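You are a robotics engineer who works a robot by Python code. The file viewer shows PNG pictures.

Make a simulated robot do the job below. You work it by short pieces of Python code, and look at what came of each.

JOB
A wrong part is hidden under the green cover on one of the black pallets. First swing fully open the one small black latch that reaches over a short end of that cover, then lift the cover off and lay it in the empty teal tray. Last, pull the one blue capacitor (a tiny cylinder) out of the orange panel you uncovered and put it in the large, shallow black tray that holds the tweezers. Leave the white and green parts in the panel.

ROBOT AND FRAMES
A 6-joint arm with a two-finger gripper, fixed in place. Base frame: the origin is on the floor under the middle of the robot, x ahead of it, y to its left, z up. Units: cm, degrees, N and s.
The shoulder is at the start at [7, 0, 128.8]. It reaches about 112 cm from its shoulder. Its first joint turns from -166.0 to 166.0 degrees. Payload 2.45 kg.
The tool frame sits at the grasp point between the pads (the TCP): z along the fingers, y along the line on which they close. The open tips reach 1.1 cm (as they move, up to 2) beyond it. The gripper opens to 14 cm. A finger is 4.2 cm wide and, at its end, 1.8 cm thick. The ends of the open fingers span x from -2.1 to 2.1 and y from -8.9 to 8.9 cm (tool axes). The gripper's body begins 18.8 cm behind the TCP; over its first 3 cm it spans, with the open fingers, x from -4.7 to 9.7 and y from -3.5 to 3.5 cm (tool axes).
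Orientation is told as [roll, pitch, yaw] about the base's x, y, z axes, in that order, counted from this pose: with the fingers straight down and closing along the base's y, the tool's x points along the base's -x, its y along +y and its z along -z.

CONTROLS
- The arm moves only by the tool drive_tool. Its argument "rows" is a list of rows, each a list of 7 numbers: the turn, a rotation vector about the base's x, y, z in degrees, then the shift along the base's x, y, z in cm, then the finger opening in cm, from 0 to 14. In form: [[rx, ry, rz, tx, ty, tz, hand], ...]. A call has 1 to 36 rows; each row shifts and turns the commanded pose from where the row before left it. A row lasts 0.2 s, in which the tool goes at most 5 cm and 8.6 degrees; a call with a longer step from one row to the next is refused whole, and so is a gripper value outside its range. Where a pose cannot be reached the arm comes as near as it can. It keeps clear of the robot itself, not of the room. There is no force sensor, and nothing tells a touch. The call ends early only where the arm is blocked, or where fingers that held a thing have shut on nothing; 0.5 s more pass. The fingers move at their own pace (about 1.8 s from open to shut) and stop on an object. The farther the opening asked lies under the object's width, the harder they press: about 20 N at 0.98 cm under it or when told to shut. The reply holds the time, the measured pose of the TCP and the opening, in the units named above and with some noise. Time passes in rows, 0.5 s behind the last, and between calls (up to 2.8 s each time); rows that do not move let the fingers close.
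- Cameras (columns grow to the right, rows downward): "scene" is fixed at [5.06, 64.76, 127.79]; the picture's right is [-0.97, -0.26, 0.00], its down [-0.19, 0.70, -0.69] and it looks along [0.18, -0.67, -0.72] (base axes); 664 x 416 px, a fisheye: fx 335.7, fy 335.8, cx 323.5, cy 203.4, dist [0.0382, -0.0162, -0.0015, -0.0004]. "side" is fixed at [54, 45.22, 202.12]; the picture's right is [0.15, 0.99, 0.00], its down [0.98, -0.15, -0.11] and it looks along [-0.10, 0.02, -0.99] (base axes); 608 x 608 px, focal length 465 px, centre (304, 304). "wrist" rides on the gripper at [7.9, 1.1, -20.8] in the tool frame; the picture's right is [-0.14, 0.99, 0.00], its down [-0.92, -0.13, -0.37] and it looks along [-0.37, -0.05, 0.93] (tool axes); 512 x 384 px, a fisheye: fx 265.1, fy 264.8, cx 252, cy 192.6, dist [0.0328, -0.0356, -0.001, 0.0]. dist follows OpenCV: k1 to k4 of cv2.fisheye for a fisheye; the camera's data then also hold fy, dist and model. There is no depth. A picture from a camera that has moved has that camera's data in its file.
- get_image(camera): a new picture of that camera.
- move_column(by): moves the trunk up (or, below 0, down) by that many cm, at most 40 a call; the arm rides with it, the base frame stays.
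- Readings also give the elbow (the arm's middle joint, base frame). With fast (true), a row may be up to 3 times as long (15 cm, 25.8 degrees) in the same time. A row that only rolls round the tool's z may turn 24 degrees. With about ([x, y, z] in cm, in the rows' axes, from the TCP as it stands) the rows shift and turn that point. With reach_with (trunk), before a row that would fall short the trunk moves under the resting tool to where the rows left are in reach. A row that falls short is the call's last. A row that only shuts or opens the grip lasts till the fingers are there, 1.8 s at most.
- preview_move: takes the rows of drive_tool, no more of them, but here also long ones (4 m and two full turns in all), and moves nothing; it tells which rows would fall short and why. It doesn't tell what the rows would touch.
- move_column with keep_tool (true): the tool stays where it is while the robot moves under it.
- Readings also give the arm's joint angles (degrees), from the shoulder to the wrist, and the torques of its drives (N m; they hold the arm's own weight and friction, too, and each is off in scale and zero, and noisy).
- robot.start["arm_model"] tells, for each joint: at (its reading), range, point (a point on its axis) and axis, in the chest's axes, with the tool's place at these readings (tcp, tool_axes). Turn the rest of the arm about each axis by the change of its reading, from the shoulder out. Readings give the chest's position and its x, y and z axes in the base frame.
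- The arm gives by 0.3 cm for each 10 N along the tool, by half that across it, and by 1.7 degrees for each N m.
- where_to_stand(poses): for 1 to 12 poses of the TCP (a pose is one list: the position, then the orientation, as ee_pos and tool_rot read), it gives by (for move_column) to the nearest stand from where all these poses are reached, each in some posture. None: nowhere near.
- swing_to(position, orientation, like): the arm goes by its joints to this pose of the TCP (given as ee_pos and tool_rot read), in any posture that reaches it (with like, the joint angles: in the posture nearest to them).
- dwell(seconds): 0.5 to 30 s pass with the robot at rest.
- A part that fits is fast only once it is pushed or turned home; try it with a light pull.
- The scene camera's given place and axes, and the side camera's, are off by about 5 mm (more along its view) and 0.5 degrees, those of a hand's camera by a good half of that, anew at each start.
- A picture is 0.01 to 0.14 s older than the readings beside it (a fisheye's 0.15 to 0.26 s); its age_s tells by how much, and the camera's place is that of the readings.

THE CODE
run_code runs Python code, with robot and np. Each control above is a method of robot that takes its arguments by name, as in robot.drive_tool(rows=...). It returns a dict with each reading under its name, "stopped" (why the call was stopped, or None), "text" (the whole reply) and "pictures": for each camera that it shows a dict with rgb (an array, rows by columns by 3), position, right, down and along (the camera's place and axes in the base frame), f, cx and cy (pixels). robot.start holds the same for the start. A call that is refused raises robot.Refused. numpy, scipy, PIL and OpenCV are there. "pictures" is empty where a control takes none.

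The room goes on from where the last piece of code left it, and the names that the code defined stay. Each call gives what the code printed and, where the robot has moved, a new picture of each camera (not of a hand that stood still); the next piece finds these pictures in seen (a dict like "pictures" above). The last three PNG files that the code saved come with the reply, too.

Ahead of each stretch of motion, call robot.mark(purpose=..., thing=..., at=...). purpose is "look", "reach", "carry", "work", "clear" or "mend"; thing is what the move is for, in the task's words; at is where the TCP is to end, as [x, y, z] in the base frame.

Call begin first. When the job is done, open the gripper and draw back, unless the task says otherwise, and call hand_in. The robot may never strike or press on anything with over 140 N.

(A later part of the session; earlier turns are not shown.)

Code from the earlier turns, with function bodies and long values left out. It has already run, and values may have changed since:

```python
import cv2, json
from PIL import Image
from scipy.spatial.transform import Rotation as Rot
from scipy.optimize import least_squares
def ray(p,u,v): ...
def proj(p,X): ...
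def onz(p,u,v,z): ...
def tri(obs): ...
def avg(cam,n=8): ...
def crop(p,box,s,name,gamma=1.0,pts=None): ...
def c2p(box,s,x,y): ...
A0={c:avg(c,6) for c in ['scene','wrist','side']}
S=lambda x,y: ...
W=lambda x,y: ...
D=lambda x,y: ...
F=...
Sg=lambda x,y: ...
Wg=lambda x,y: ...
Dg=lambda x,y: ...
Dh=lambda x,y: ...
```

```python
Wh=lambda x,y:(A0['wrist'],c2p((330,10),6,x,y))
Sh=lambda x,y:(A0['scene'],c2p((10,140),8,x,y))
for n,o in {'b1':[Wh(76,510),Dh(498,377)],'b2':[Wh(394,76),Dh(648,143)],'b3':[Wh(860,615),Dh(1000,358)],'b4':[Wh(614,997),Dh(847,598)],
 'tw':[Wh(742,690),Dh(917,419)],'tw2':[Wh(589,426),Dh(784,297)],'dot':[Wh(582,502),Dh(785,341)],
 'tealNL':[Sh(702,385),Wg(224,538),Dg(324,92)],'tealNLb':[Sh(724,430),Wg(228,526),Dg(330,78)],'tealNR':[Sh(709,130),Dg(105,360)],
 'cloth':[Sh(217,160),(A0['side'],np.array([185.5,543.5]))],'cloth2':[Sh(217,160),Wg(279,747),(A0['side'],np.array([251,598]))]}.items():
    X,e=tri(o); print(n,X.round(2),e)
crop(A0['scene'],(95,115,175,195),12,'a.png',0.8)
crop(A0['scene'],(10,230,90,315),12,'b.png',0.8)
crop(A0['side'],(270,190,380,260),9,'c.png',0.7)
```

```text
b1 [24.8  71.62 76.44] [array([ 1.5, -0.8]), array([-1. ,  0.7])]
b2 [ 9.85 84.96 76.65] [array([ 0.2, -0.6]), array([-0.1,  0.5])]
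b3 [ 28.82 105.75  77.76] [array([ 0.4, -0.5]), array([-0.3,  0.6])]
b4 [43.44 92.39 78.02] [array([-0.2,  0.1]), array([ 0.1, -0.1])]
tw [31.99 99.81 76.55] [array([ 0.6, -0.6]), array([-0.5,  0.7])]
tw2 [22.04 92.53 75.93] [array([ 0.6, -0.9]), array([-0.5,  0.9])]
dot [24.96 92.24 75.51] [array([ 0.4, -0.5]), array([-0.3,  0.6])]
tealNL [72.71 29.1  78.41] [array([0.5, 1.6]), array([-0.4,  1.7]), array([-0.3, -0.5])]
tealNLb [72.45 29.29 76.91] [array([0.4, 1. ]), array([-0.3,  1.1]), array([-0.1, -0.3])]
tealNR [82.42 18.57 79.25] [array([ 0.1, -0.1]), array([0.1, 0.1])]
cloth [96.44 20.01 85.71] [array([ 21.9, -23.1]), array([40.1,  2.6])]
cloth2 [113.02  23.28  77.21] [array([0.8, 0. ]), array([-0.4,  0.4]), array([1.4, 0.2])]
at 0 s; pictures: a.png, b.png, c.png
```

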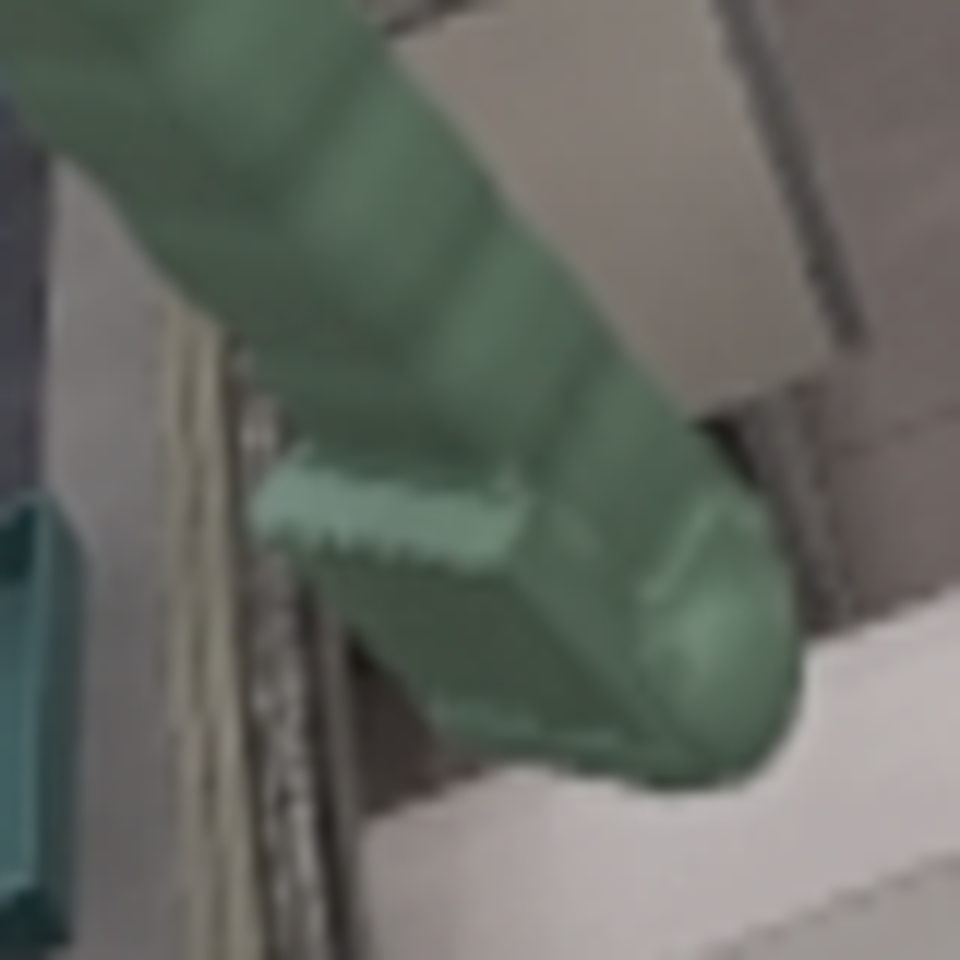

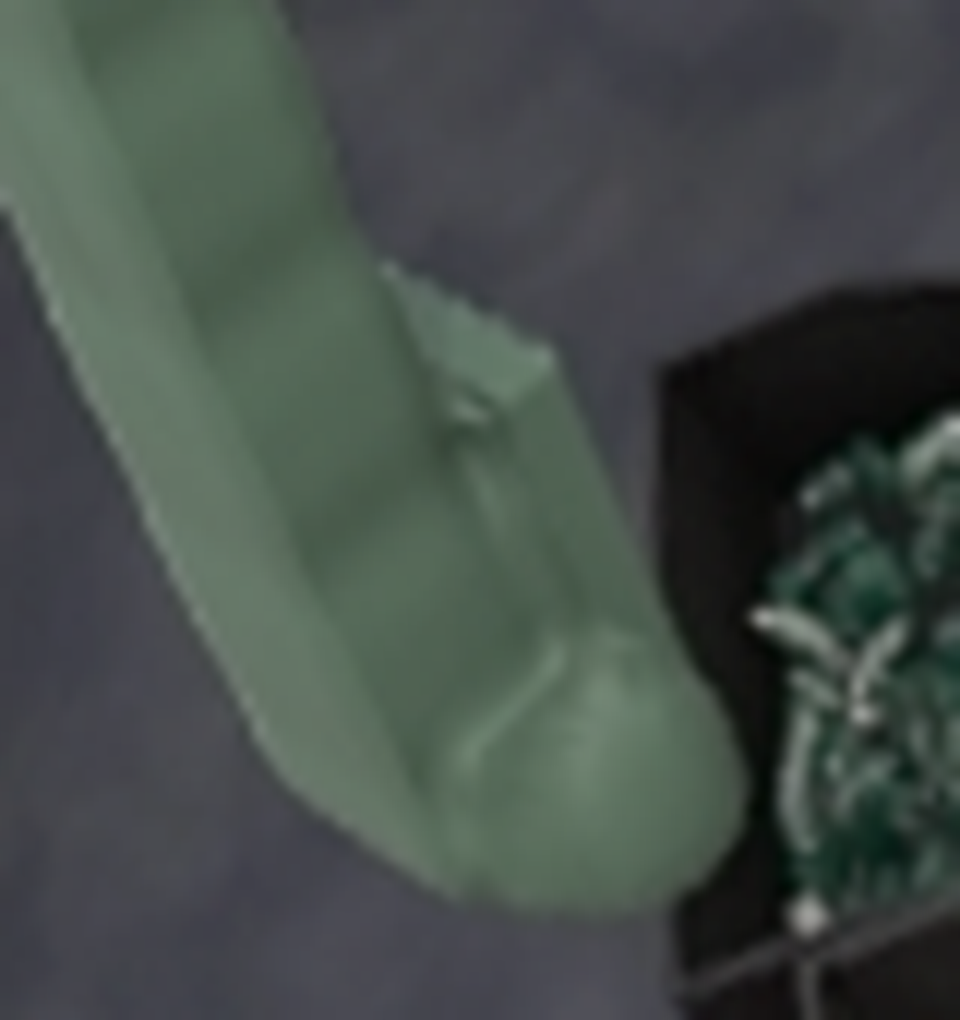

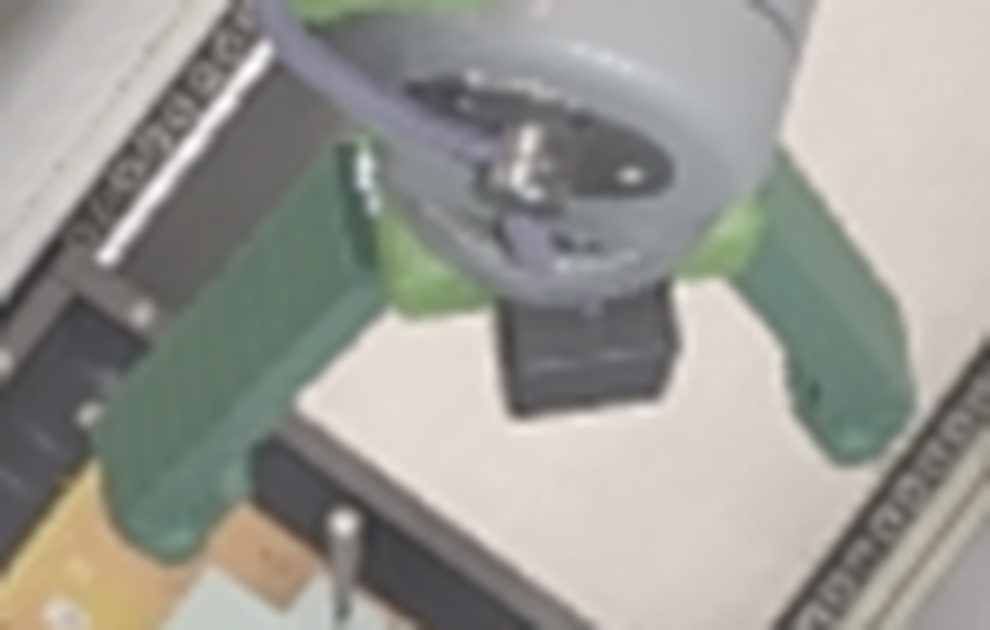

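```python
R0=np.diag([-1.,1,-1])
def Rtool(rpy): return Rot.from_euler('xyz',rpy,degrees=True).as_matrix()@R0
def rpyof(R): return Rot.from_matrix(R@R0.T).as_euler('xyz',degrees=True)
st=robot.start
def totool(X,r): return Rtool(r['tool_rot']).T@(X-np.array(r['ee_pos']))
Sa=lambda x,y:(A0['scene'],c2p((95,115),12,x,y))
Sb=lambda x,y:(A0['scene'],c2p((10,230),12,x,y))
for n,o in {'R near':[Sa(510,568),Wg(165,183)],'R far':[Sa(245,530),Wg(201,290)],'L near':[Sb(553,350),Wg(667,108)],'L near out':[Sb(505,408),Wg(686,108)]}.items():
    X,e=tri(o); print(n,totool(X,st).round(2),e)
def Ry(yaw,tilt=0,side=0):
    # tilt>0: fingers lean away from the camera side
    return (Rot.from_euler('z',yaw,degrees=True)*Rot.from_euler('y',-tilt,degrees=True)*Rot.from_euler('x',side,degrees=True)).as_matrix()@R0
for off in (0,3,5,7):
  for tilt in (0,5,10,15,20,25):
    p=np.array([88,33.2,79])-off*np.array([.73,.68,0])
    try:
        r=robot.where_to_stand(poses=[list(p)+list(rpyof(Ry(43,tilt))),list(p+[0,0,8])+list(rpyof(Ry(43,tilt)))])
        print(off,tilt,r['text'][:100].replace('\n',' '))
    except Exception as e: print(e)
# overlay of capsule model
def capsule_pts(cy,cz,r=.9,h=1.2):
    pts=[]
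    for sx in (-1,1):
        for a in np.linspace(0,2*np.pi,24):
            for b in np.linspace(0,np.pi/2,5):
                pts.append([sx*(h+r*np.sin(b)),cy+r*np.cos(b)*np.cos(a),cz+r*np.cos(b)*np.sin(a)])
    return np.array(pts)
def crop2(p,box,s,name,gamma=1.0,hulls=(),lines=(),pts=None):
    crop(p,box,s,name,gamma,pts); im=np.array(Image.open(name))
    f=lambda X:((proj(p,X)+.5-np.array(box[:2]))*s).astype(np.int32)
    for H in hulls: cv2.polylines(im,[cv2.convexHull(f(H))],True,(255,0,0),1)
    for L in lines: cv2.polylines(im,[f(np.array(L))],False,(255,255,0),1)
    Image.fromarray(im).save(name)
tw=lambda Q,r:np.array(Q)@Rtool(r['tool_rot']).T+np.array(r['ee_pos'])
H=[tw(capsule_pts(s*8.0,.2),st) for s in (-1,1)]
crop2(A0['scene'],(10,115,180,315),5,'a.png',.8,H)
crop2(A0['wrist'],(120,130,400,250),4,'b.png',.8,H)
crop2(A0['side'],(270,190,380,260),9,'c.png',.7,H)
```

```text
R near [ 1.97 -6.19 -3.33] [array([ 0.4, -0.3]), array([0.6, 0.2])]
R far [-0.97 -5.95 -3.48] [array([ 0.5, -0.4]), array([0.8, 0.3])]
L near [ 2.14  6.   -3.55] [array([ 2.2, -0.6]), array([2.5, 1.3])]
L near out [ 2.06  6.5  -3.51] [array([ 2.5, -0.6]), array([2.8, 1.5])]
0 0 by: None
0 5 by: None
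0 10 by: None
0 15 by: None
0 20 by: None
0 25 by: None
3 0 by: None
3 5 by: None
3 10 by: None
3 15 by: None
3 20 by: None
3 25 by: 0.0
5 0 by: None
5 5 by: None
5 10 by: None
5 15 by: None
5 20 by: 0.0
5 25 by: 0.0
7 0 by: None
7 5 by: None
7 10 by: None
7 15 by: 0.0
7 20 by: 0.0
7 25 by: 0.0
at 0 s; pictures: scene, wrist, side, a.png, b.png, c.png
```

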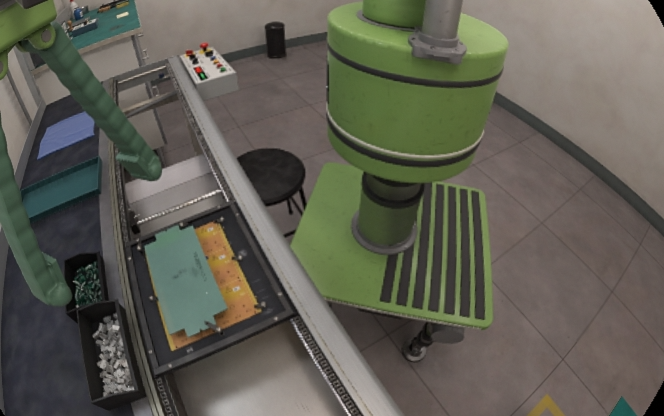

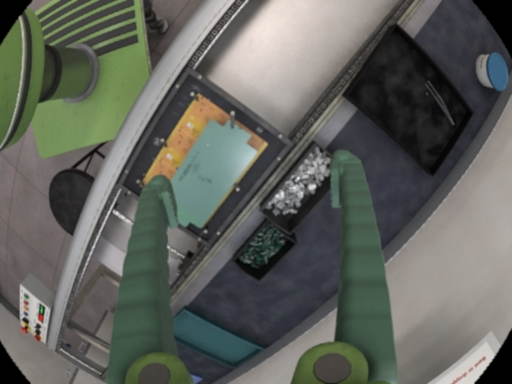

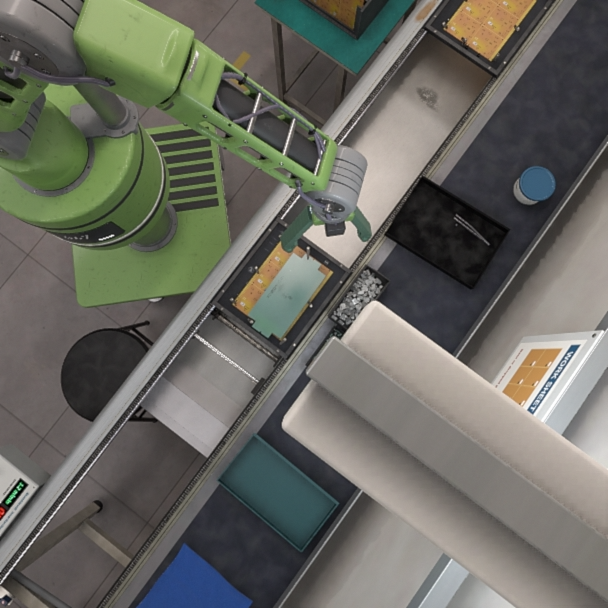

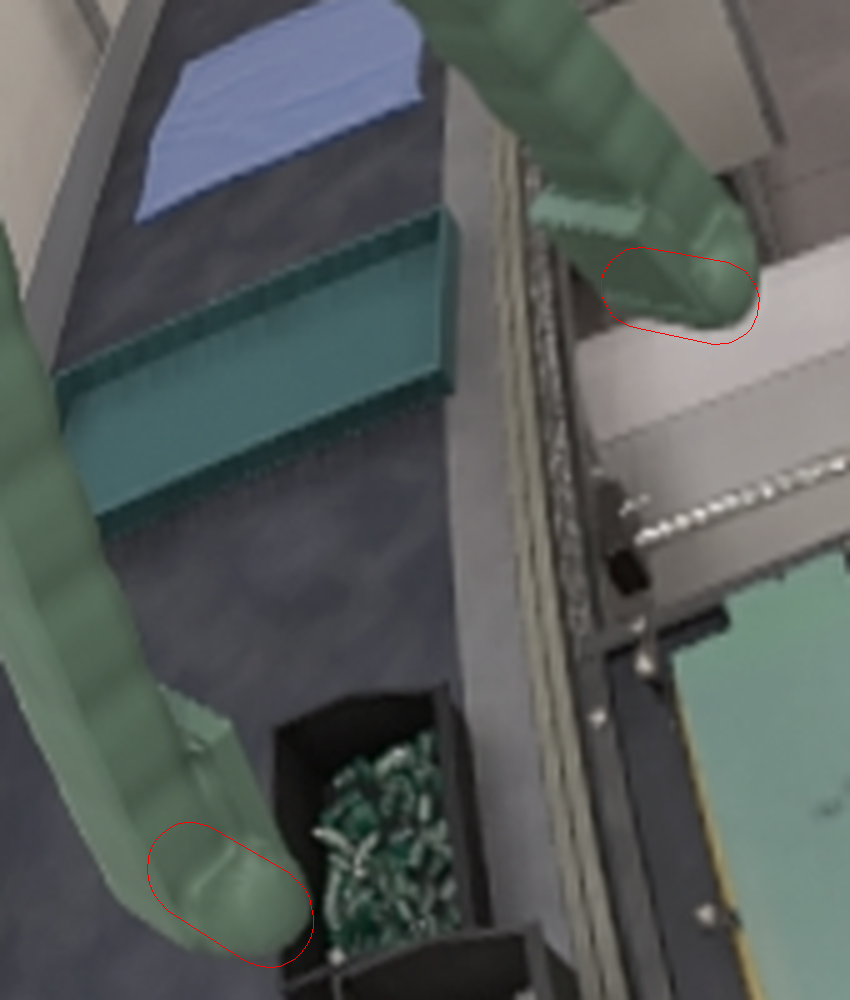

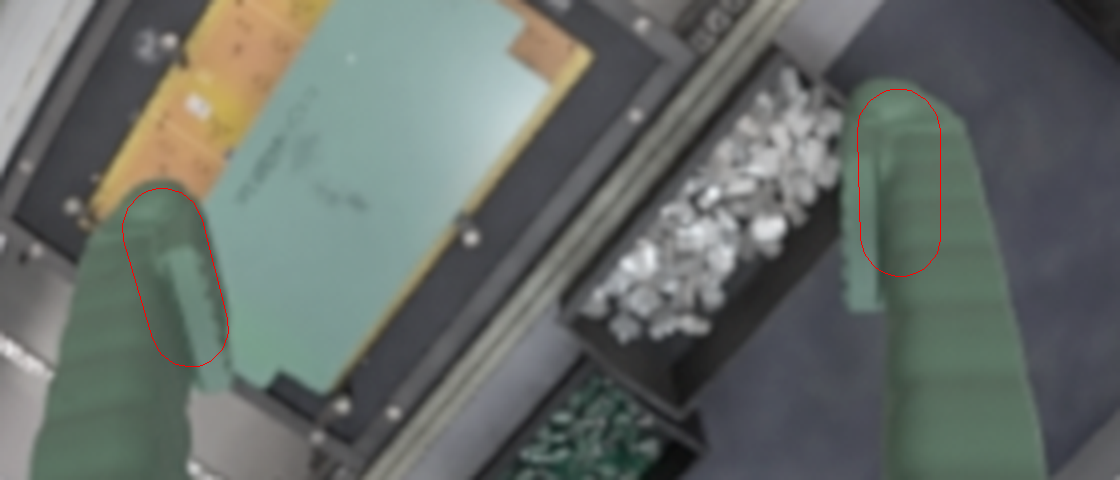

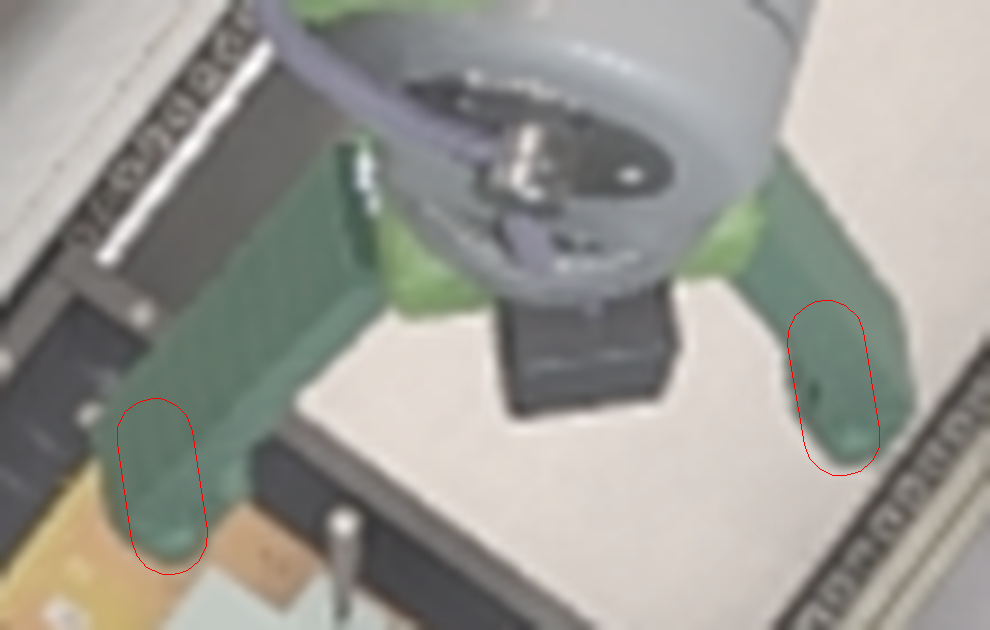

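```python
A0['side']=avg('side',16)
crop(A0['side'],(420,0,560,85),8,'a.png',0.55)
crop(A0['side'],(250,0,420,85),6,'b.png',0.55)
```

```text
at 0 s; pictures: a.png, b.png
```

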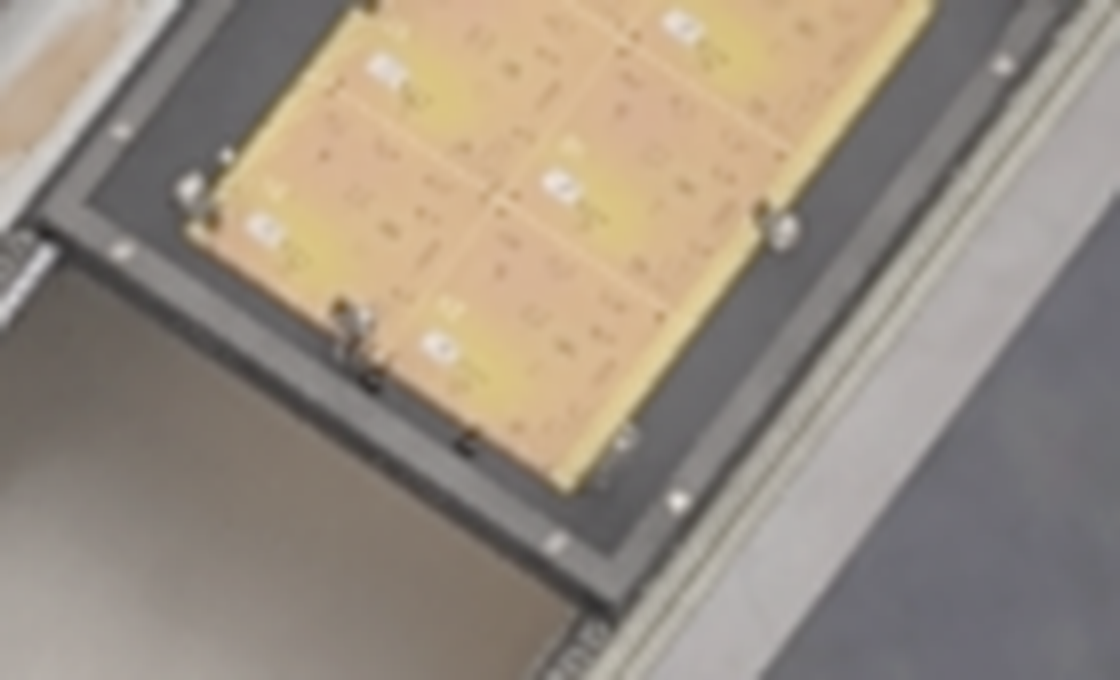

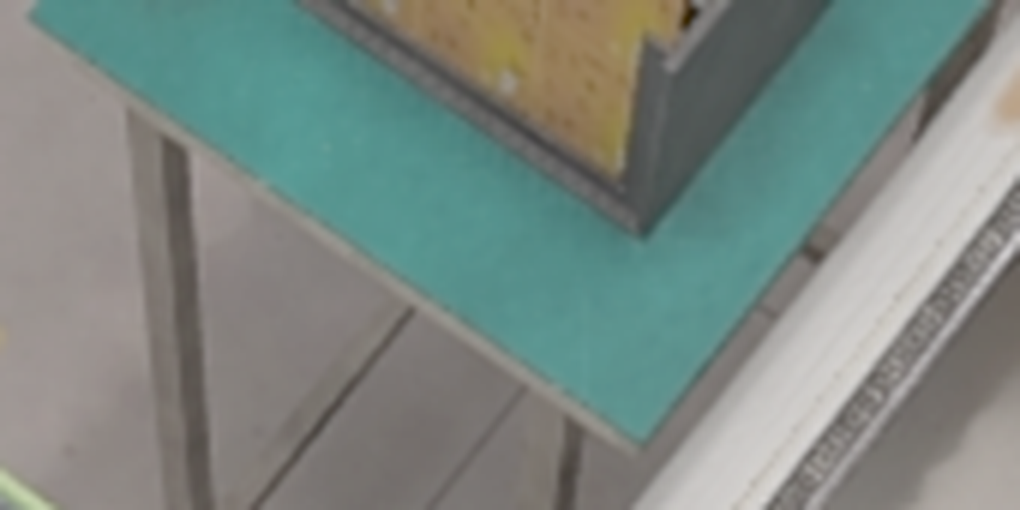

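```python
cmd={'p':np.array([30.61,53.08,106.0]),'R':Ry(0),'g':14.0}
log=[]
def rows_from(path,start=None):
    s=start or cmd; p,R=s['p'],s['R']; rows=[]
    for q,Q,g in path:
        rows.append([float(x) for x in list(Rot.from_matrix(Q@R.T).as_rotvec(degrees=True))+list(q-p)+[g]]); p,R=q,Q
    return rows
def line(p1,R1,g1,n,start=None,gn=None,ease=True):
    s=start or cmd; rv=Rot.from_matrix(R1@s['R'].T).as_rotvec(); out=[]
    for i in range(1,n+1):
        t=i/n; e=t*t*(3-2*t) if ease else t
        out.append((s['p']+(np.array(p1)-s['p'])*e,Rot.from_rotvec(rv*e).as_matrix()@s['R'],g1 if gn is None else s['g']+(g1-s['g'])*min(1,i/gn)))
    return out
def run(path,**k):
    global last
    r=robot.drive_tool(rows=rows_from(path),**k)
    cmd['p'],cmd['R'],cmd['g']=path[-1]; last=r; log.append(r)
    print(r['stopped'],'| cmd',cmd['p'].round(2),rpyof(cmd['R']).round(1)); print(r['text'])
    return r
R1=Ry(-44,8)
ball=np.array([1.2,-3.4,1.1])
tp=np.array([27.98,48.2,78.3+0.9+3.5])-R1@ball
path=line(tp,R1,5.0,12)
print(robot.preview_move(rows=rows_from(path))['text'])
robot.mark(purpose='reach',thing='small black latch',at=[float(x) for x in tp])
run(path)
A1={c:avg(c,8) for c in ['scene','wrist','side']}; r1=last
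crop(A1['wrist'],(130,90,370,330),4,'a.png',0.8)
crop(A1['wrist'],(180,120,280,220),10,'b.png',0.7)
crop(A1['scene'],(140,250,260,370),8,'c.png',0.7)
```

```text
every row is in reach
None | cmd [31.09 49.93 83.96] [  0.  -8. -44.]
time: 2.8
ee_pos: [31.08, 50.03, 83.84]
tool_rot: [0.2, -7.9, -44.0]
grip_width: 4.96
joint angles: [-68.5, 56.2, 0.0, 98.2, -15.2, 29.3, 125.9]
joint torques: [-0.19, -31.85, -0.96, -6.22, -0.21, 0.22, 0.09]
elbow: [20.66, 34.18, 148.66]
joints allow a turn about the tool's z of: [40.0, -300.0]
trunk travel left (down, up): [-9.8, 13.2]
chest position: [4.01, -0.12, 128.88]
chest axes: [[1.0, 0.0, 0.0], [0.0, 1.0, 0.0], [0.0, 0.0, 1.0]]
at 3 s; pictures: scene, wrist, side, a.png, b.png, c.png
```

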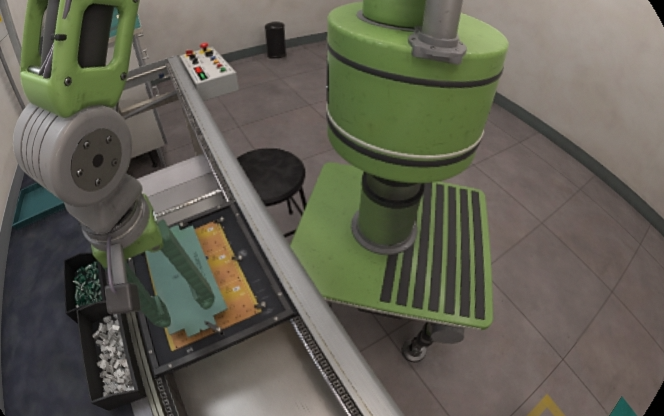

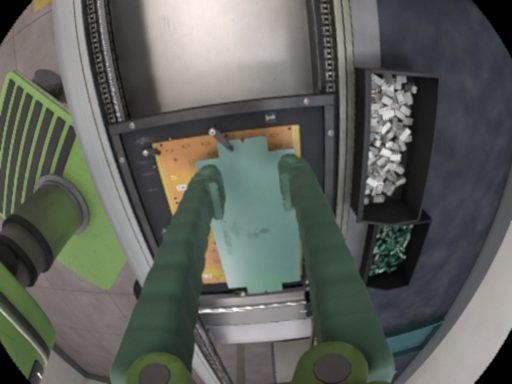

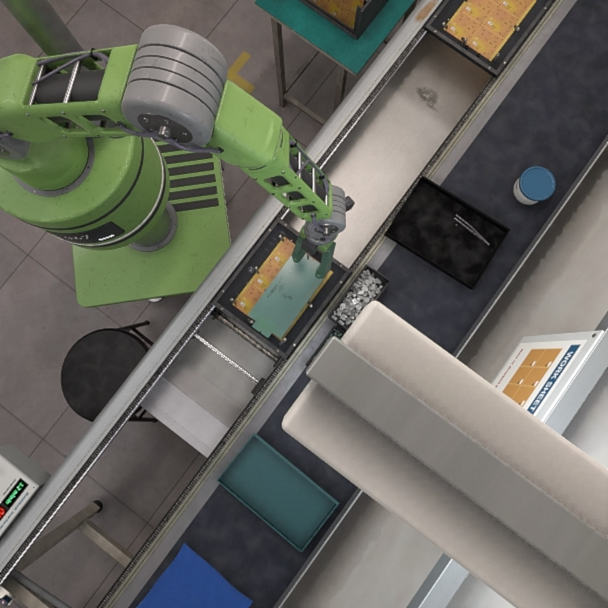

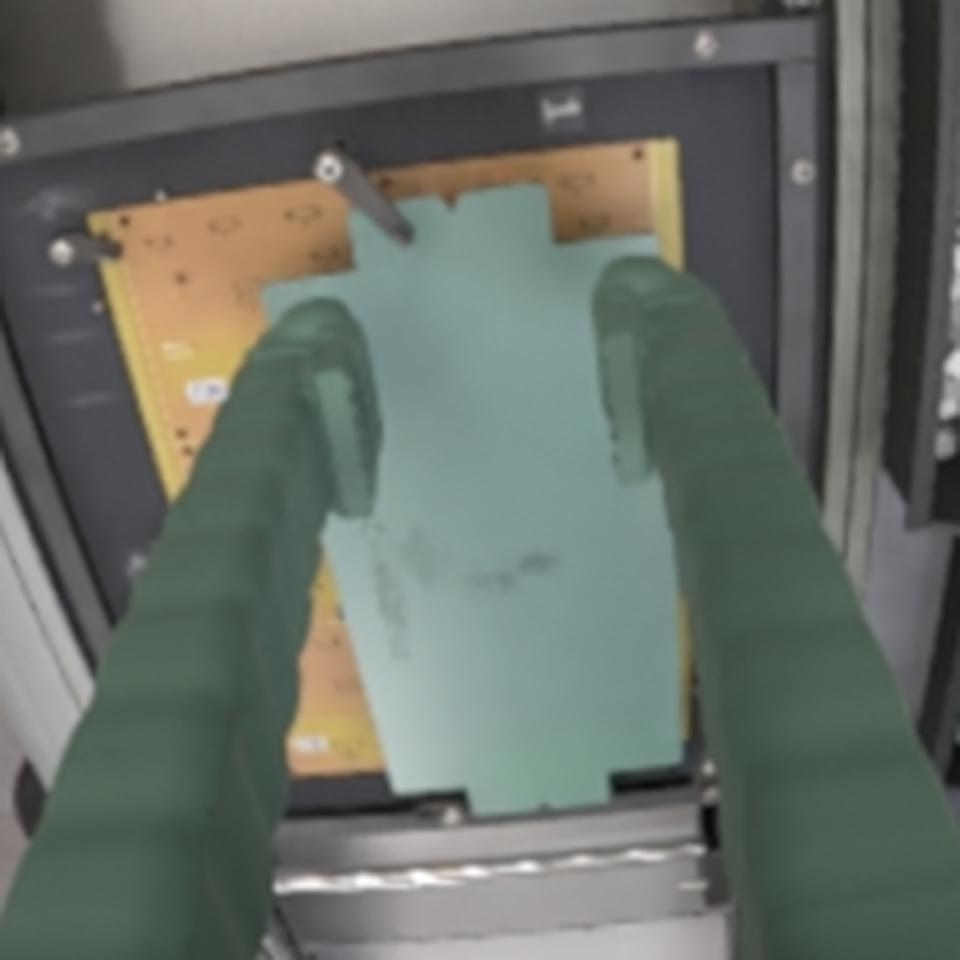

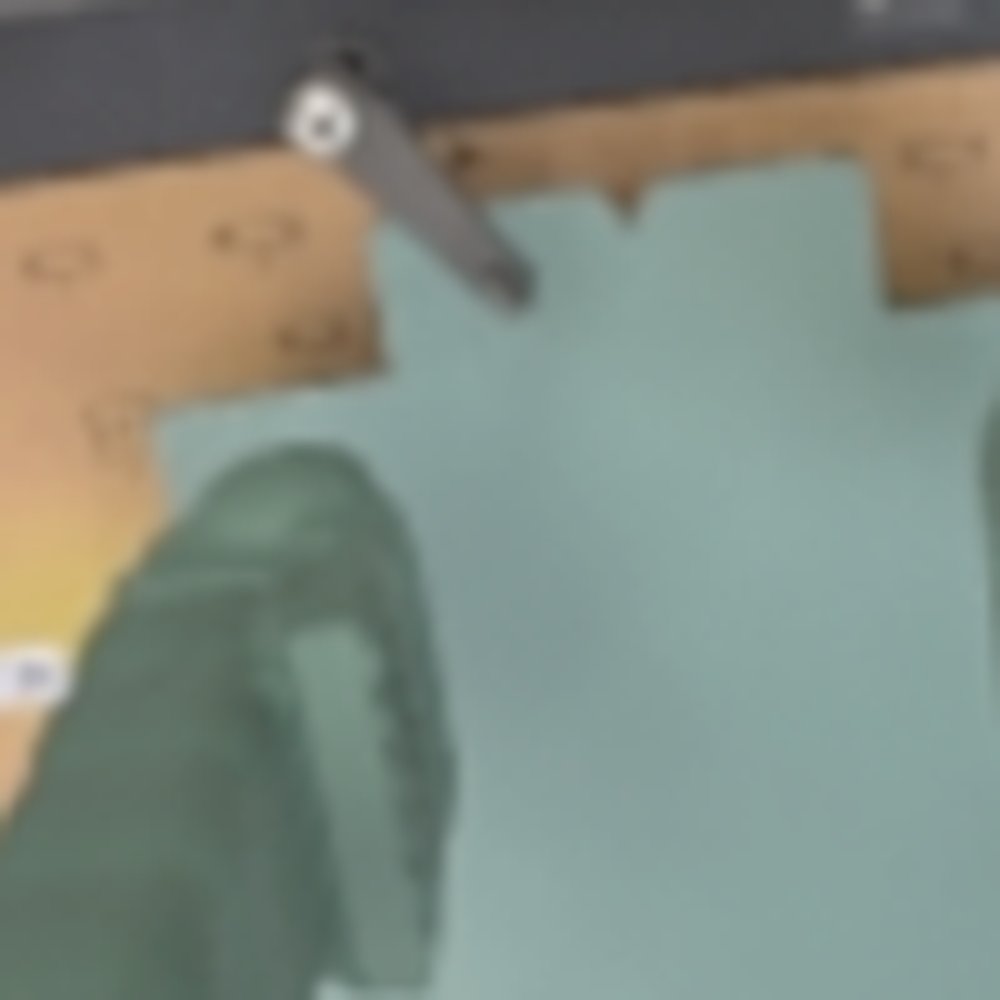

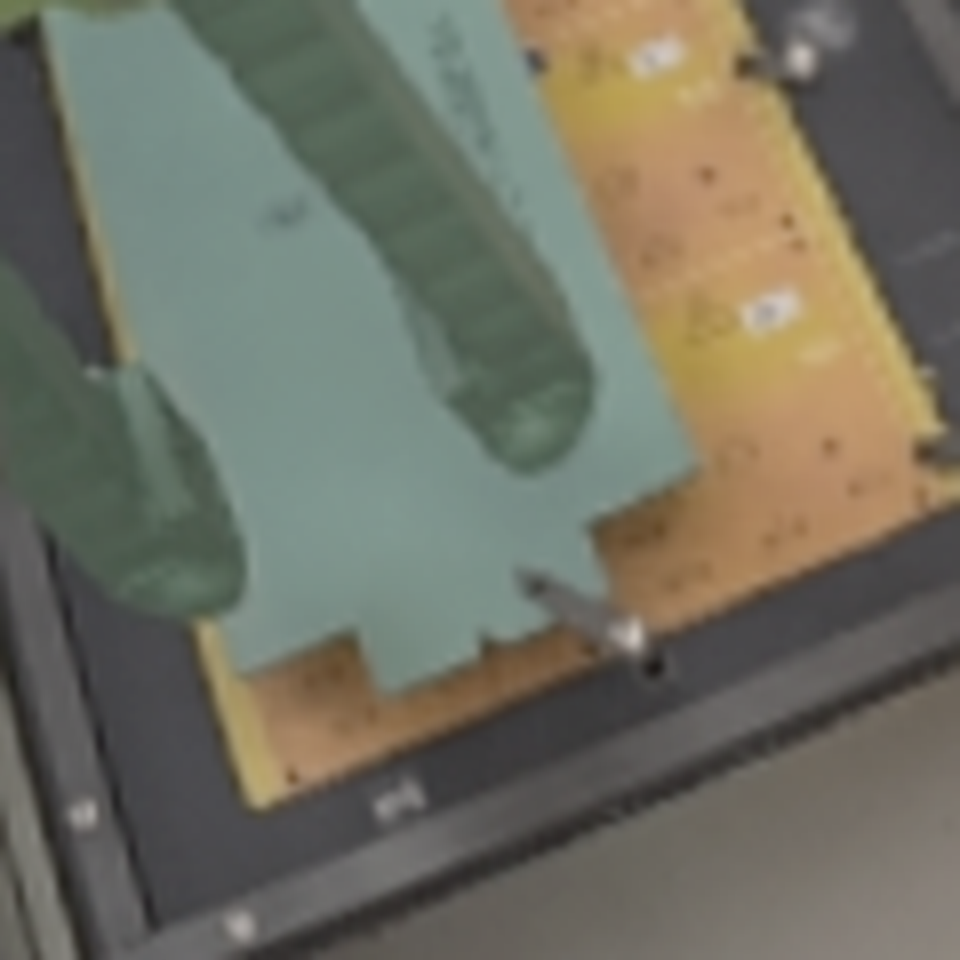

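```python
for i in range(4):
    r=robot.get_image(camera='wrist'); q=r['pictures']['wrist']; print(q['position'],q['along'],list(r.keys()))
print(A1['wrist']['position'],A0['wrist']['position'])
from scipy.ndimage import map_coordinates, gaussian_filter
def blob(p,uv,rad=3):
    g=p['rgb'].astype(float).mean(2); uv=np.array(uv,float)
    for _ in range(5):
        x0,y0=np.round(uv).astype(int); ys,xs=np.mgrid[y0-rad-1:y0+rad+2,x0-rad-1:x0+rad+2]
        w=g[ys,xs]; m=np.hypot(xs-uv[0],ys-uv[1])<=rad+.3
        lo=np.percentile(w,40); w=np.clip(w-(lo+.3*(w[m].max()-lo)),0,None)*m
        uv=np.array([(w*xs).sum(),(w*ys).sum()])/w.sum()
    return uv
X0={k:tri(o)[0] for k,o in F.items()}
crop(A1['wrist'],(100,80,360,320),4,'a.png',0.8,pts=list(X0.values()))
crop(A1['side'],(200,210,370,380),6,'b.png',0.8,pts=list(X0.values()))
```

```text
[ 24.22  58.31 103.46] [ 0.3185 -0.3741 -0.871 ] ['stopped', 'text', 'taken', 'pictures']
[ 24.22  58.31 103.46] [ 0.3185 -0.3741 -0.871 ] ['stopped', 'text', 'taken', 'pictures']
[ 24.22  58.31 103.46] [ 0.3185 -0.3741 -0.871 ] ['stopped', 'text', 'taken', 'pictures']
[ 24.22  58.31 103.46] [ 0.3185 -0.3741 -0.871 ] ['stopped', 'text', 'taken', 'pictures']
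[ 24.22  58.31 103.46] [ 22.77  54.15 126.71]
at 3 s; pictures: a.png, b.png
```

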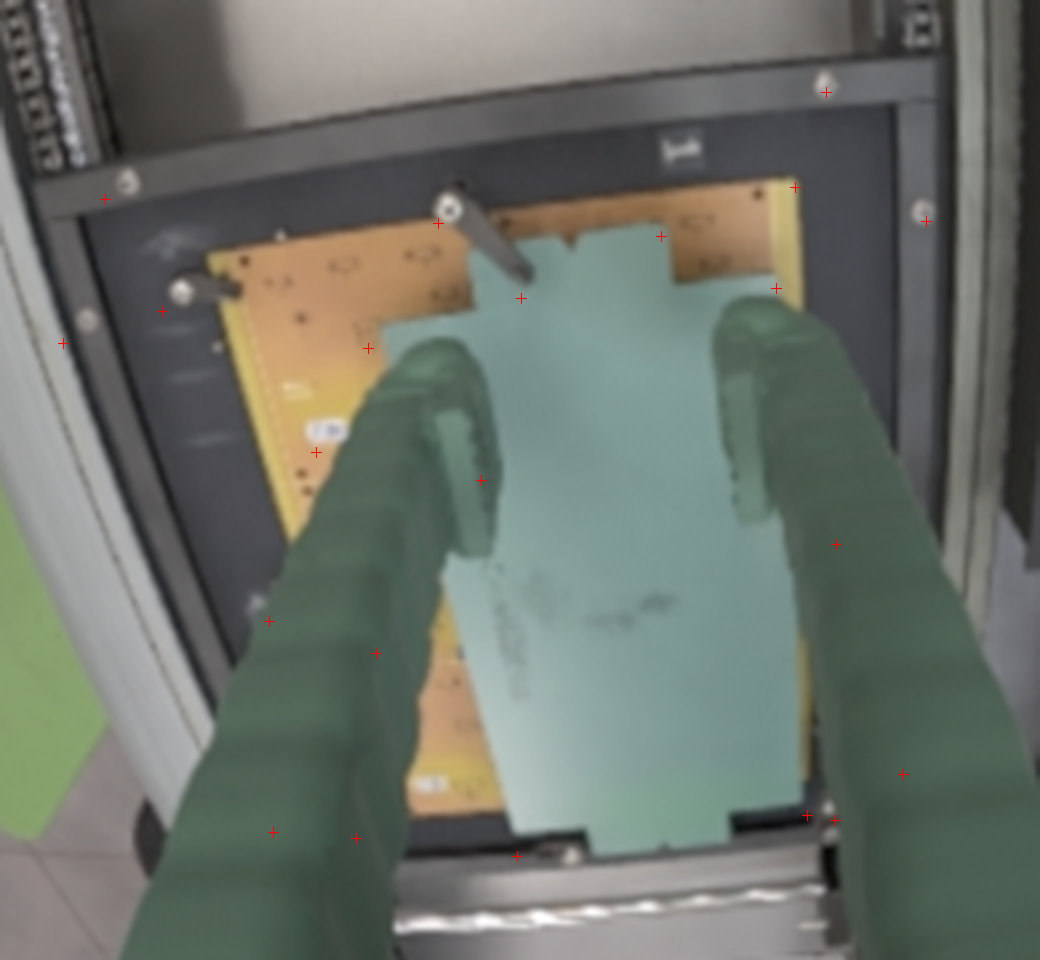

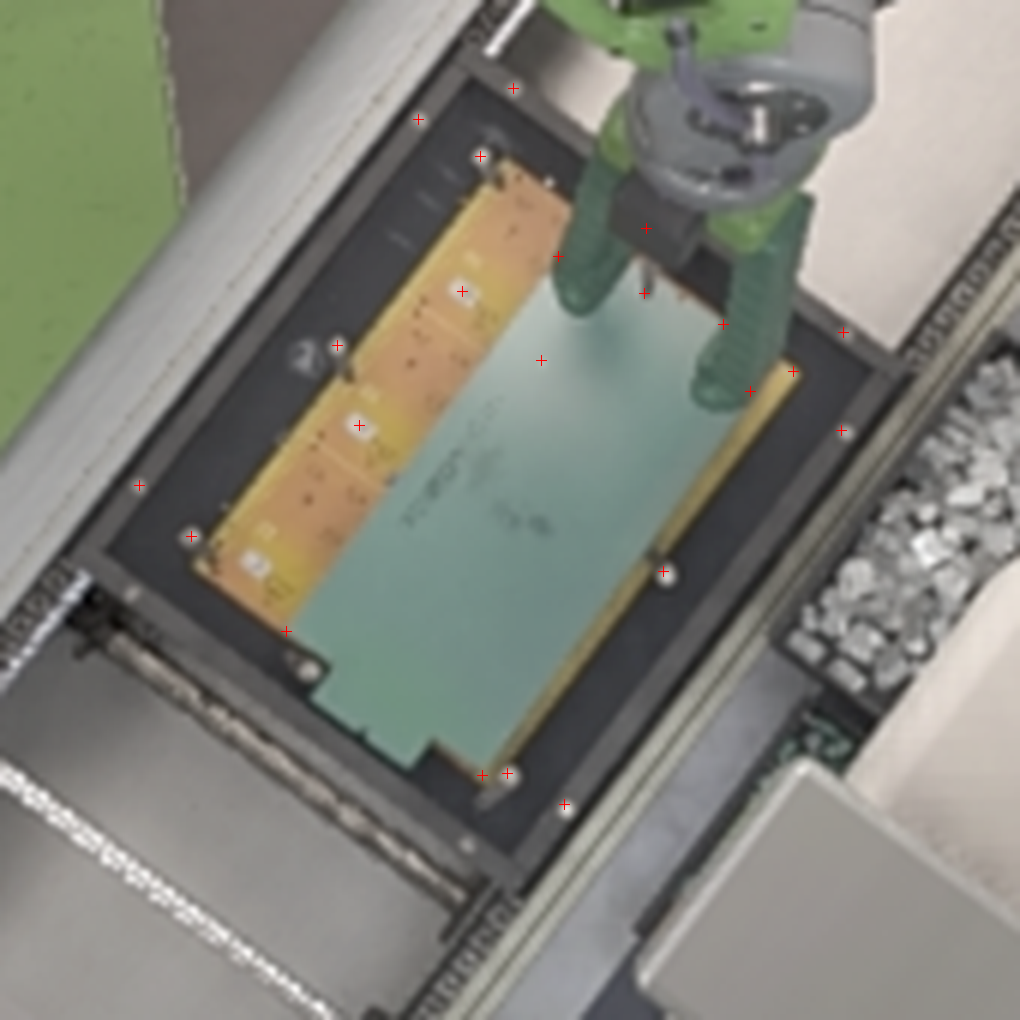

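```python
V={'S':A0['scene'],'D':A0['side'],'W0':A0['wrist'],'W1':A1['wrist']}
OB={}
def vname(p):
    if p.get('model')!='fisheye': return 'D'
    return 'S' if p['f']>300 else 'W0'
def add(k,obs):
    for p,uv in obs: OB.setdefault(k,{})[p if isinstance(p,str) else vname(p)]=np.array(uv,float)
for k,o in F.items():
    if k!='tip': add(k,o)
W1=lambda x,y:('W1',c2p((100,80),4,x,y))
W1z=lambda x,y:('W1',c2p((180,120),10,x,y))
S1=lambda x,y:('S',c2p((140,250),8,x,y))
Sz=lambda x,y:('S',c2p((180,300),16,x,y)); Wz=lambda x,y:('W0',c2p((205,95),16,x,y)); Dz=lambda x,y:('D',c2p((285,230),18,x,y))
Sf=lambda x,y:('S',c2p((130,205),10,x,y)); Df=lambda x,y:('D',c2p((225,295),13,x,y))
add('pivot',[W1z(322,119)]); add('f1',[W1(127,182)]); add('f2',[W1(87,320)]); add('f3',[W1(825,84)]); add('f4',[W1(922,213)]); add('s1',[W1(181,291)]); add('s5',[W1(829,808)])
add('pc',[W1(797,178),S1(253,812)]); add('c1',[W1z(150,411),Sz(775,135),Wz(100,365),Dz(150,412)]); add('tab2',[W1z(866,154),Sz(128,592),Wz(748,645),Dz(660,618)])
add('c2',[W1(778,273),S1(236,678)]); add('c3',[W1(802,803),Sf(142,407),Df(718,576)]); add('c4',[W1(513,835),Sf(630,198),Df(293,265)])
add('in1',[W1z(392,375),Sz(535,250),Wz(290,500),Dz(297,507)]); add('in2',[W1z(884,313),Sz(72,455),Wz(665,765),Dz(590,710)])
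add('in3',[W1(730,813),Sf(260,355),Df(615,497)]); add('in4',[W1(586,828),Sf(503,250),Df(395,337)])
add('tab3',[W1(730,843),Sf(245,297),Df(562,567)]); add('tab4',[W1(592,856),Sf(485,198),Df(340,407)])
add('s6',[W1(571,855),Sf(514,193),Df(343,347)]); add('w3',[W1(429,784),Sf(805,245),Df(229,116)])
add('lab',[W1(682,149),S1(399,800),Wz(873,565),Dz(750,580)])
add('f7',[W1(830,834),Sf(75,350),Df(686,722),W(446,896)])
add('f8',[Sf(889,17),D(132,594),W(95,663)])
add('h1',[W1(758,194),S1(293,777),W(765,410)]); add('h2',[W1(301,318),S1(829,446),W(456,248),D(513,230)])
for n,o in {'b3':[Wh(860,615),Dh(1000,358)],'b4':[Wh(614,997),Dh(847,598)],'b1':[Wh(76,510),Dh(498,377)],'b2':[Wh(394,76),Dh(648,143)],
 'tw':[Wh(742,690),Dh(917,419)],'tw2':[Wh(589,426),Dh(784,297)],'bdot':[Wh(582,502),Dh(785,341)],
 'tNL':[Sh(702,385),Wg(224,538),Dg(324,92)],'tNR':[Sh(709,130),Dg(105,360)],'tFL':[Wg(464,658),Dg(835,502)],'tFR':[Wg(377,712),Dg(609,797),Sh(85,403)],
 'cloth2':[Sh(217,160),Wg(279,747),('D',np.array([251,598]))]}.items(): add(n,o)
for k in OB:
    if k[0] in 'fs' or k=='pivot':
        for v in OB[k]:
            b=blob(V[v],OB[k][v],4 if v=='W1' else 2)
            if np.linalg.norm(b-OB[k][v])<0.7: OB[k][v]=(b+OB[k][v])/2
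GR=[['f%d'%i for i in range(1,9)],['c1','c2','c3','c4','in1','in2','in3','in4','tab2','tab3','tab4','dot'],['s1','s2','s3','s4'],['pc','w1','w2','w3','h1','h2'],['b1','b2','b3','b4'],['tNL','tNR','tFL','tFR']]
def adj(p,d):
    q=dict(p); C=np.stack([p['right'],p['down'],p['along']],1); U_,_,Vt=np.linalg.svd(C); C=U_@Vt
    q['position']=np.array(p['position'])+C@d[:3]; C=C@Rot.from_rotvec(d[3:],degrees=True).as_matrix()
    q['right'],q['down'],q['along']=C.T; return q
def BA(verbose=True):
    global CAL,PT,VC
    ks=list(OB); ws=[v for v in V if v[0]=='W']; nc=18+6*len(ws)
    x0=np.concatenate([np.zeros(nc)]+[tri([(V[v],uv) for v,uv in OB[k].items()])[0] for k in ks])
    idx={v:[i for i,k in enumerate(ks) if v in OB[k]] for v in V}; uvs={v:np.array([OB[ks[i]][v] for i in idx[v]]) for v in V}
    def cams(x):
        C={'S':adj(V['S'],x[:6]),'D':adj(V['D'],x[6:12])}
        for i,w in enumerate(ws): C[w]=adj(V[w],x[12:18]+x[18+6*i:24+6*i])
        return C
    sig=np.array([.35,.35,.7,.35,.35,.35]*2+[.18,.18,.3,.2,.2,.2]+[.05,.05,.05,.1,.1,.1]*len(ws))
    def f(x):
        C=cams(x); X=x[nc:].reshape(-1,3); r=[x[:nc]/sig]
        for v in V: r.append(((proj(C[v],X[idx[v]])-uvs[v])/.3).ravel())
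        for g in GR:
            z=X[[ks.index(k) for k in g],2]; r.append((z-z.mean())/.04)
        return np.concatenate(r)
    s=least_squares(f,x0,loss='soft_l1',f_scale=2); x=s.x
    sd=np.sqrt(np.diag(np.linalg.inv(s.jac.T@s.jac)))
    CAL={'scene':x[:6],'side':x[6:12],'wrist':x[12:18]}; VC=cams(x); PT=dict(zip(ks,x[nc:].reshape(-1,3)))
    print('rms',np.sqrt(np.mean(s.fun**2))); print(x[:nc].reshape(-1,6).round(2))
    if verbose:
        for i,k in enumerate(ks):
            if verbose is True or k in verbose: print(k,PT[k].round(2),sd[nc+3*i:nc+3*i+3].round(2),{v:round(float(np.linalg.norm(proj(VC[v],PT[k])-uv)),1) for v,uv in OB[k].items()})
np.set_printoptions(suppress=True)
BA()
```

```text
rms 0.7533133393469817
[[ 0.06  0.42  0.37 -0.12  0.03  0.14]
 [-0.14 -0.04  0.25 -0.29 -0.06 -0.15]
 [ 0.11  0.24 -0.   -0.09 -0.06 -0.08]
 [ 0.02  0.   -0.01 -0.   -0.08  0.21]
 [-0.01  0.01  0.01 -0.02  0.06 -0.29]]
pivot [26.32 50.05 77.56] [0.13 0.14 0.33] {'S': 0.3, 'W0': 0.1, 'D': 0.2, 'W1': 0.1}
dot [31.61 44.32 76.76] [0.14 0.15 0.31] {'S': 0.3, 'W0': 0.2, 'D': 0.5}
c1 [26.72 45.86 76.73] [0.14 0.14 0.31] {'S': 0.4, 'W0': 0.5, 'D': 0.3, 'W1': 0.4}
c2 [34.38 53.75 76.75] [0.14 0.14 0.31] {'S': 0.1, 'W0': 0.1, 'D': 0.3, 'W1': 0.2}
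tab2 [31.1  52.96 76.75] [0.13 0.14 0.31] {'S': 0.4, 'W0': 0.1, 'D': 0.3, 'W1': 0.2}
c3 [49.61 39.1  76.74] [0.17 0.17 0.31] {'S': 0.3, 'W0': 0.9, 'D': 0.4, 'W1': 0.0}
c4 [41.92 31.06 76.74] [0.16 0.18 0.31] {'S': 0.2, 'D': 0.5, 'W1': 0.1}
s1 [21.5  42.93 76.06] [0.14 0.15 0.32] {'S': 0.2, 'W0': 0.2, 'D': 0.3, 'W1': 0.1}
s2 [29.29 35.15 76.06] [0.15 0.16 0.32] {'S': 0.3, 'W0': 0.3, 'D': 0.2}
s3 [37.02 27.4  76.06] [0.17 0.18 0.32] {'S': 0.1, 'W0': 0.1, 'D': 0.1}
s4 [41.84 48.52 76.06] [0.15 0.15 0.32] {'S': 0.1, 'W0': 0.1, 'D': 0.2}
s5 [49.82 40.2  77.62] [0.18 0.17 0.32] {'S': 0.7, 'W0': 0.3, 'D': 0.4, 'W1': 0.6}
f1 [18.54 44.88 76.1 ] [0.14 0.15 0.31] {'S': 0.1, 'W0': 0.3, 'D': 0.1, 'W1': 0.1}
f2 [19.42 40.32 76.1 ] [0.14 0.15 0.31] {'S': 0.1, 'W0': 0.0, 'D': 0.3, 'W1': 0.1}
f3 [32.08 58.41 76.09] [0.14 0.14 0.31] {'S': 0.2, 'W0': 0.3, 'D': 0.2, 'W1': 0.2}
f4 [36.57 57.59 76.09] [0.14 0.14 0.31] {'S': 0.3, 'W0': 0.2, 'D': 0.0, 'W1': 0.1}
f5 [51.58 42.56 76.08] [0.18 0.17 0.31] {'S': 0.1, 'W0': 0.2, 'D': 0.2}
f6 [34.34 25.35 76.08] [0.17 0.19 0.32] {'S': 0.3, 'W0': 0.2, 'D': 0.2}
pc [33.44 55.96 75.3 ] [0.14 0.14 0.32] {'S': 0.2, 'W0': 0.3, 'D': 0.1, 'W1': 0.2}
w1 [27.47 41.23 75.3 ] [0.14 0.15 0.32] {'S': 0.1, 'W0': 0.2, 'D': 0.2}
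w2 [33.02 35.62 75.3 ] [0.15 0.16 0.32] {'S': 0.1, 'W0': 0.2, 'D': 0.1}
in1 [28.62 47.86 76.74] [0.13 0.14 0.31] {'W1': 0.3, 'S': 0.1, 'W0': 0.2, 'D': 0.2}
in2 [32.39 51.74 76.75] [0.14 0.14 0.31] {'W1': 0.1, 'S': 0.1, 'W0': 0.1, 'D': 0.3}
in3 [47.72 37.09 76.74] [0.17 0.17 0.31] {'W1': 0.1, 'S': 0.1, 'D': 0.2}
in4 [43.86 33.1  76.75] [0.17 0.17 0.31] {'W1': 0.2, 'S': 0.2, 'D': 0.3}
tab3 [48.97 35.8  76.75] [0.18 0.17 0.31] {'W1': 0.3, 'S': 0.3, 'D': 0.2}
tab4 [45.11 31.88 76.73] [0.17 0.18 0.31] {'W1': 0.1, 'S': 0.3, 'D': 0.5}
s6 [43.94 32.08 77.39] [0.17 0.18 0.32] {'W1': 0.1, 'S': 0.1, 'D': 0.1}
w3 [38.53 30.08 75.3 ] [0.16 0.18 0.32] {'W1': 0.2, 'S': 0.2, 'D': 0.1}
lab [30.47 54.57 75.36] [0.14 0.14 0.34] {'W1': 0.1, 'S': 0.1, 'W0': 0.5, 'D': 0.2}
f7 [52.61 37.92 76.09] [0.18 0.17 0.31] {'W1': 0.1, 'S': 0.1, 'D': 0.1, 'W0': 0.2}
f8 [39.21 24.44 76.09] [0.17 0.19 0.32] {'S': 0.1, 'D': 0.1, 'W0': 0.1}
h1 [32.94 54.92 75.3 ] [0.14 0.14 0.32] {'W1': 0.1, 'S': 0.2, 'W0': 0.2}
h2 [24.87 43.96 75.3 ] [0.14 0.15 0.32] {'W1': 0.1, 'S': 0.3, 'W0': 0.3, 'D': 0.3}
b3 [ 29.29 105.04  78.26] [0.22 0.3  0.4 ] {'W0': 0.3, 'D': 0.3}
b4 [43.8  91.96 78.25] [0.21 0.27 0.4 ] {'W0': 1.0, 'D': 0.8}
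b1 [25.3  70.8  78.24] [0.16 0.18 0.4 ] {'W0': 0.6, 'D': 1.4}
b2 [10.82 83.94 78.25] [0.19 0.22 0.4 ] {'W0': 0.2, 'D': 0.2}
tw [32.43 99.06 77.23] [0.21 0.29 0.43] {'W0': 0.2, 'D': 0.2}
tw2 [22.63 91.72 76.85] [0.19 0.28 0.46] {'W0': 0.3, 'D': 0.3}
bdot [25.49 91.49 76.35] [0.19 0.27 0.45] {'W0': 0.1, 'D': 0.1}
tNL [73.35 28.75 77.79] [0.26 0.24 0.35] {'S': 0.5, 'W0': 0.5, 'D': 0.6}
tNR [83.34 17.97 77.83] [0.3  0.28 0.36] {'S': 0.5, 'D': 0.2}
tFL [93.66 48.15 77.82] [0.33 0.25 0.36] {'W0': 0.4, 'D': 0.3}
tFR [104.16  36.95  77.8 ] [0.38 0.29 0.36] {'W0': 0.7, 'D': 0.2, 'S': 0.2}
cloth2 [113.87  22.83  76.63] [0.46 0.35 0.45] {'S': 1.1, 'W0': 0.7, 'D': 0.7}
at 3 s; pictures: none, as the robot has not moved
```

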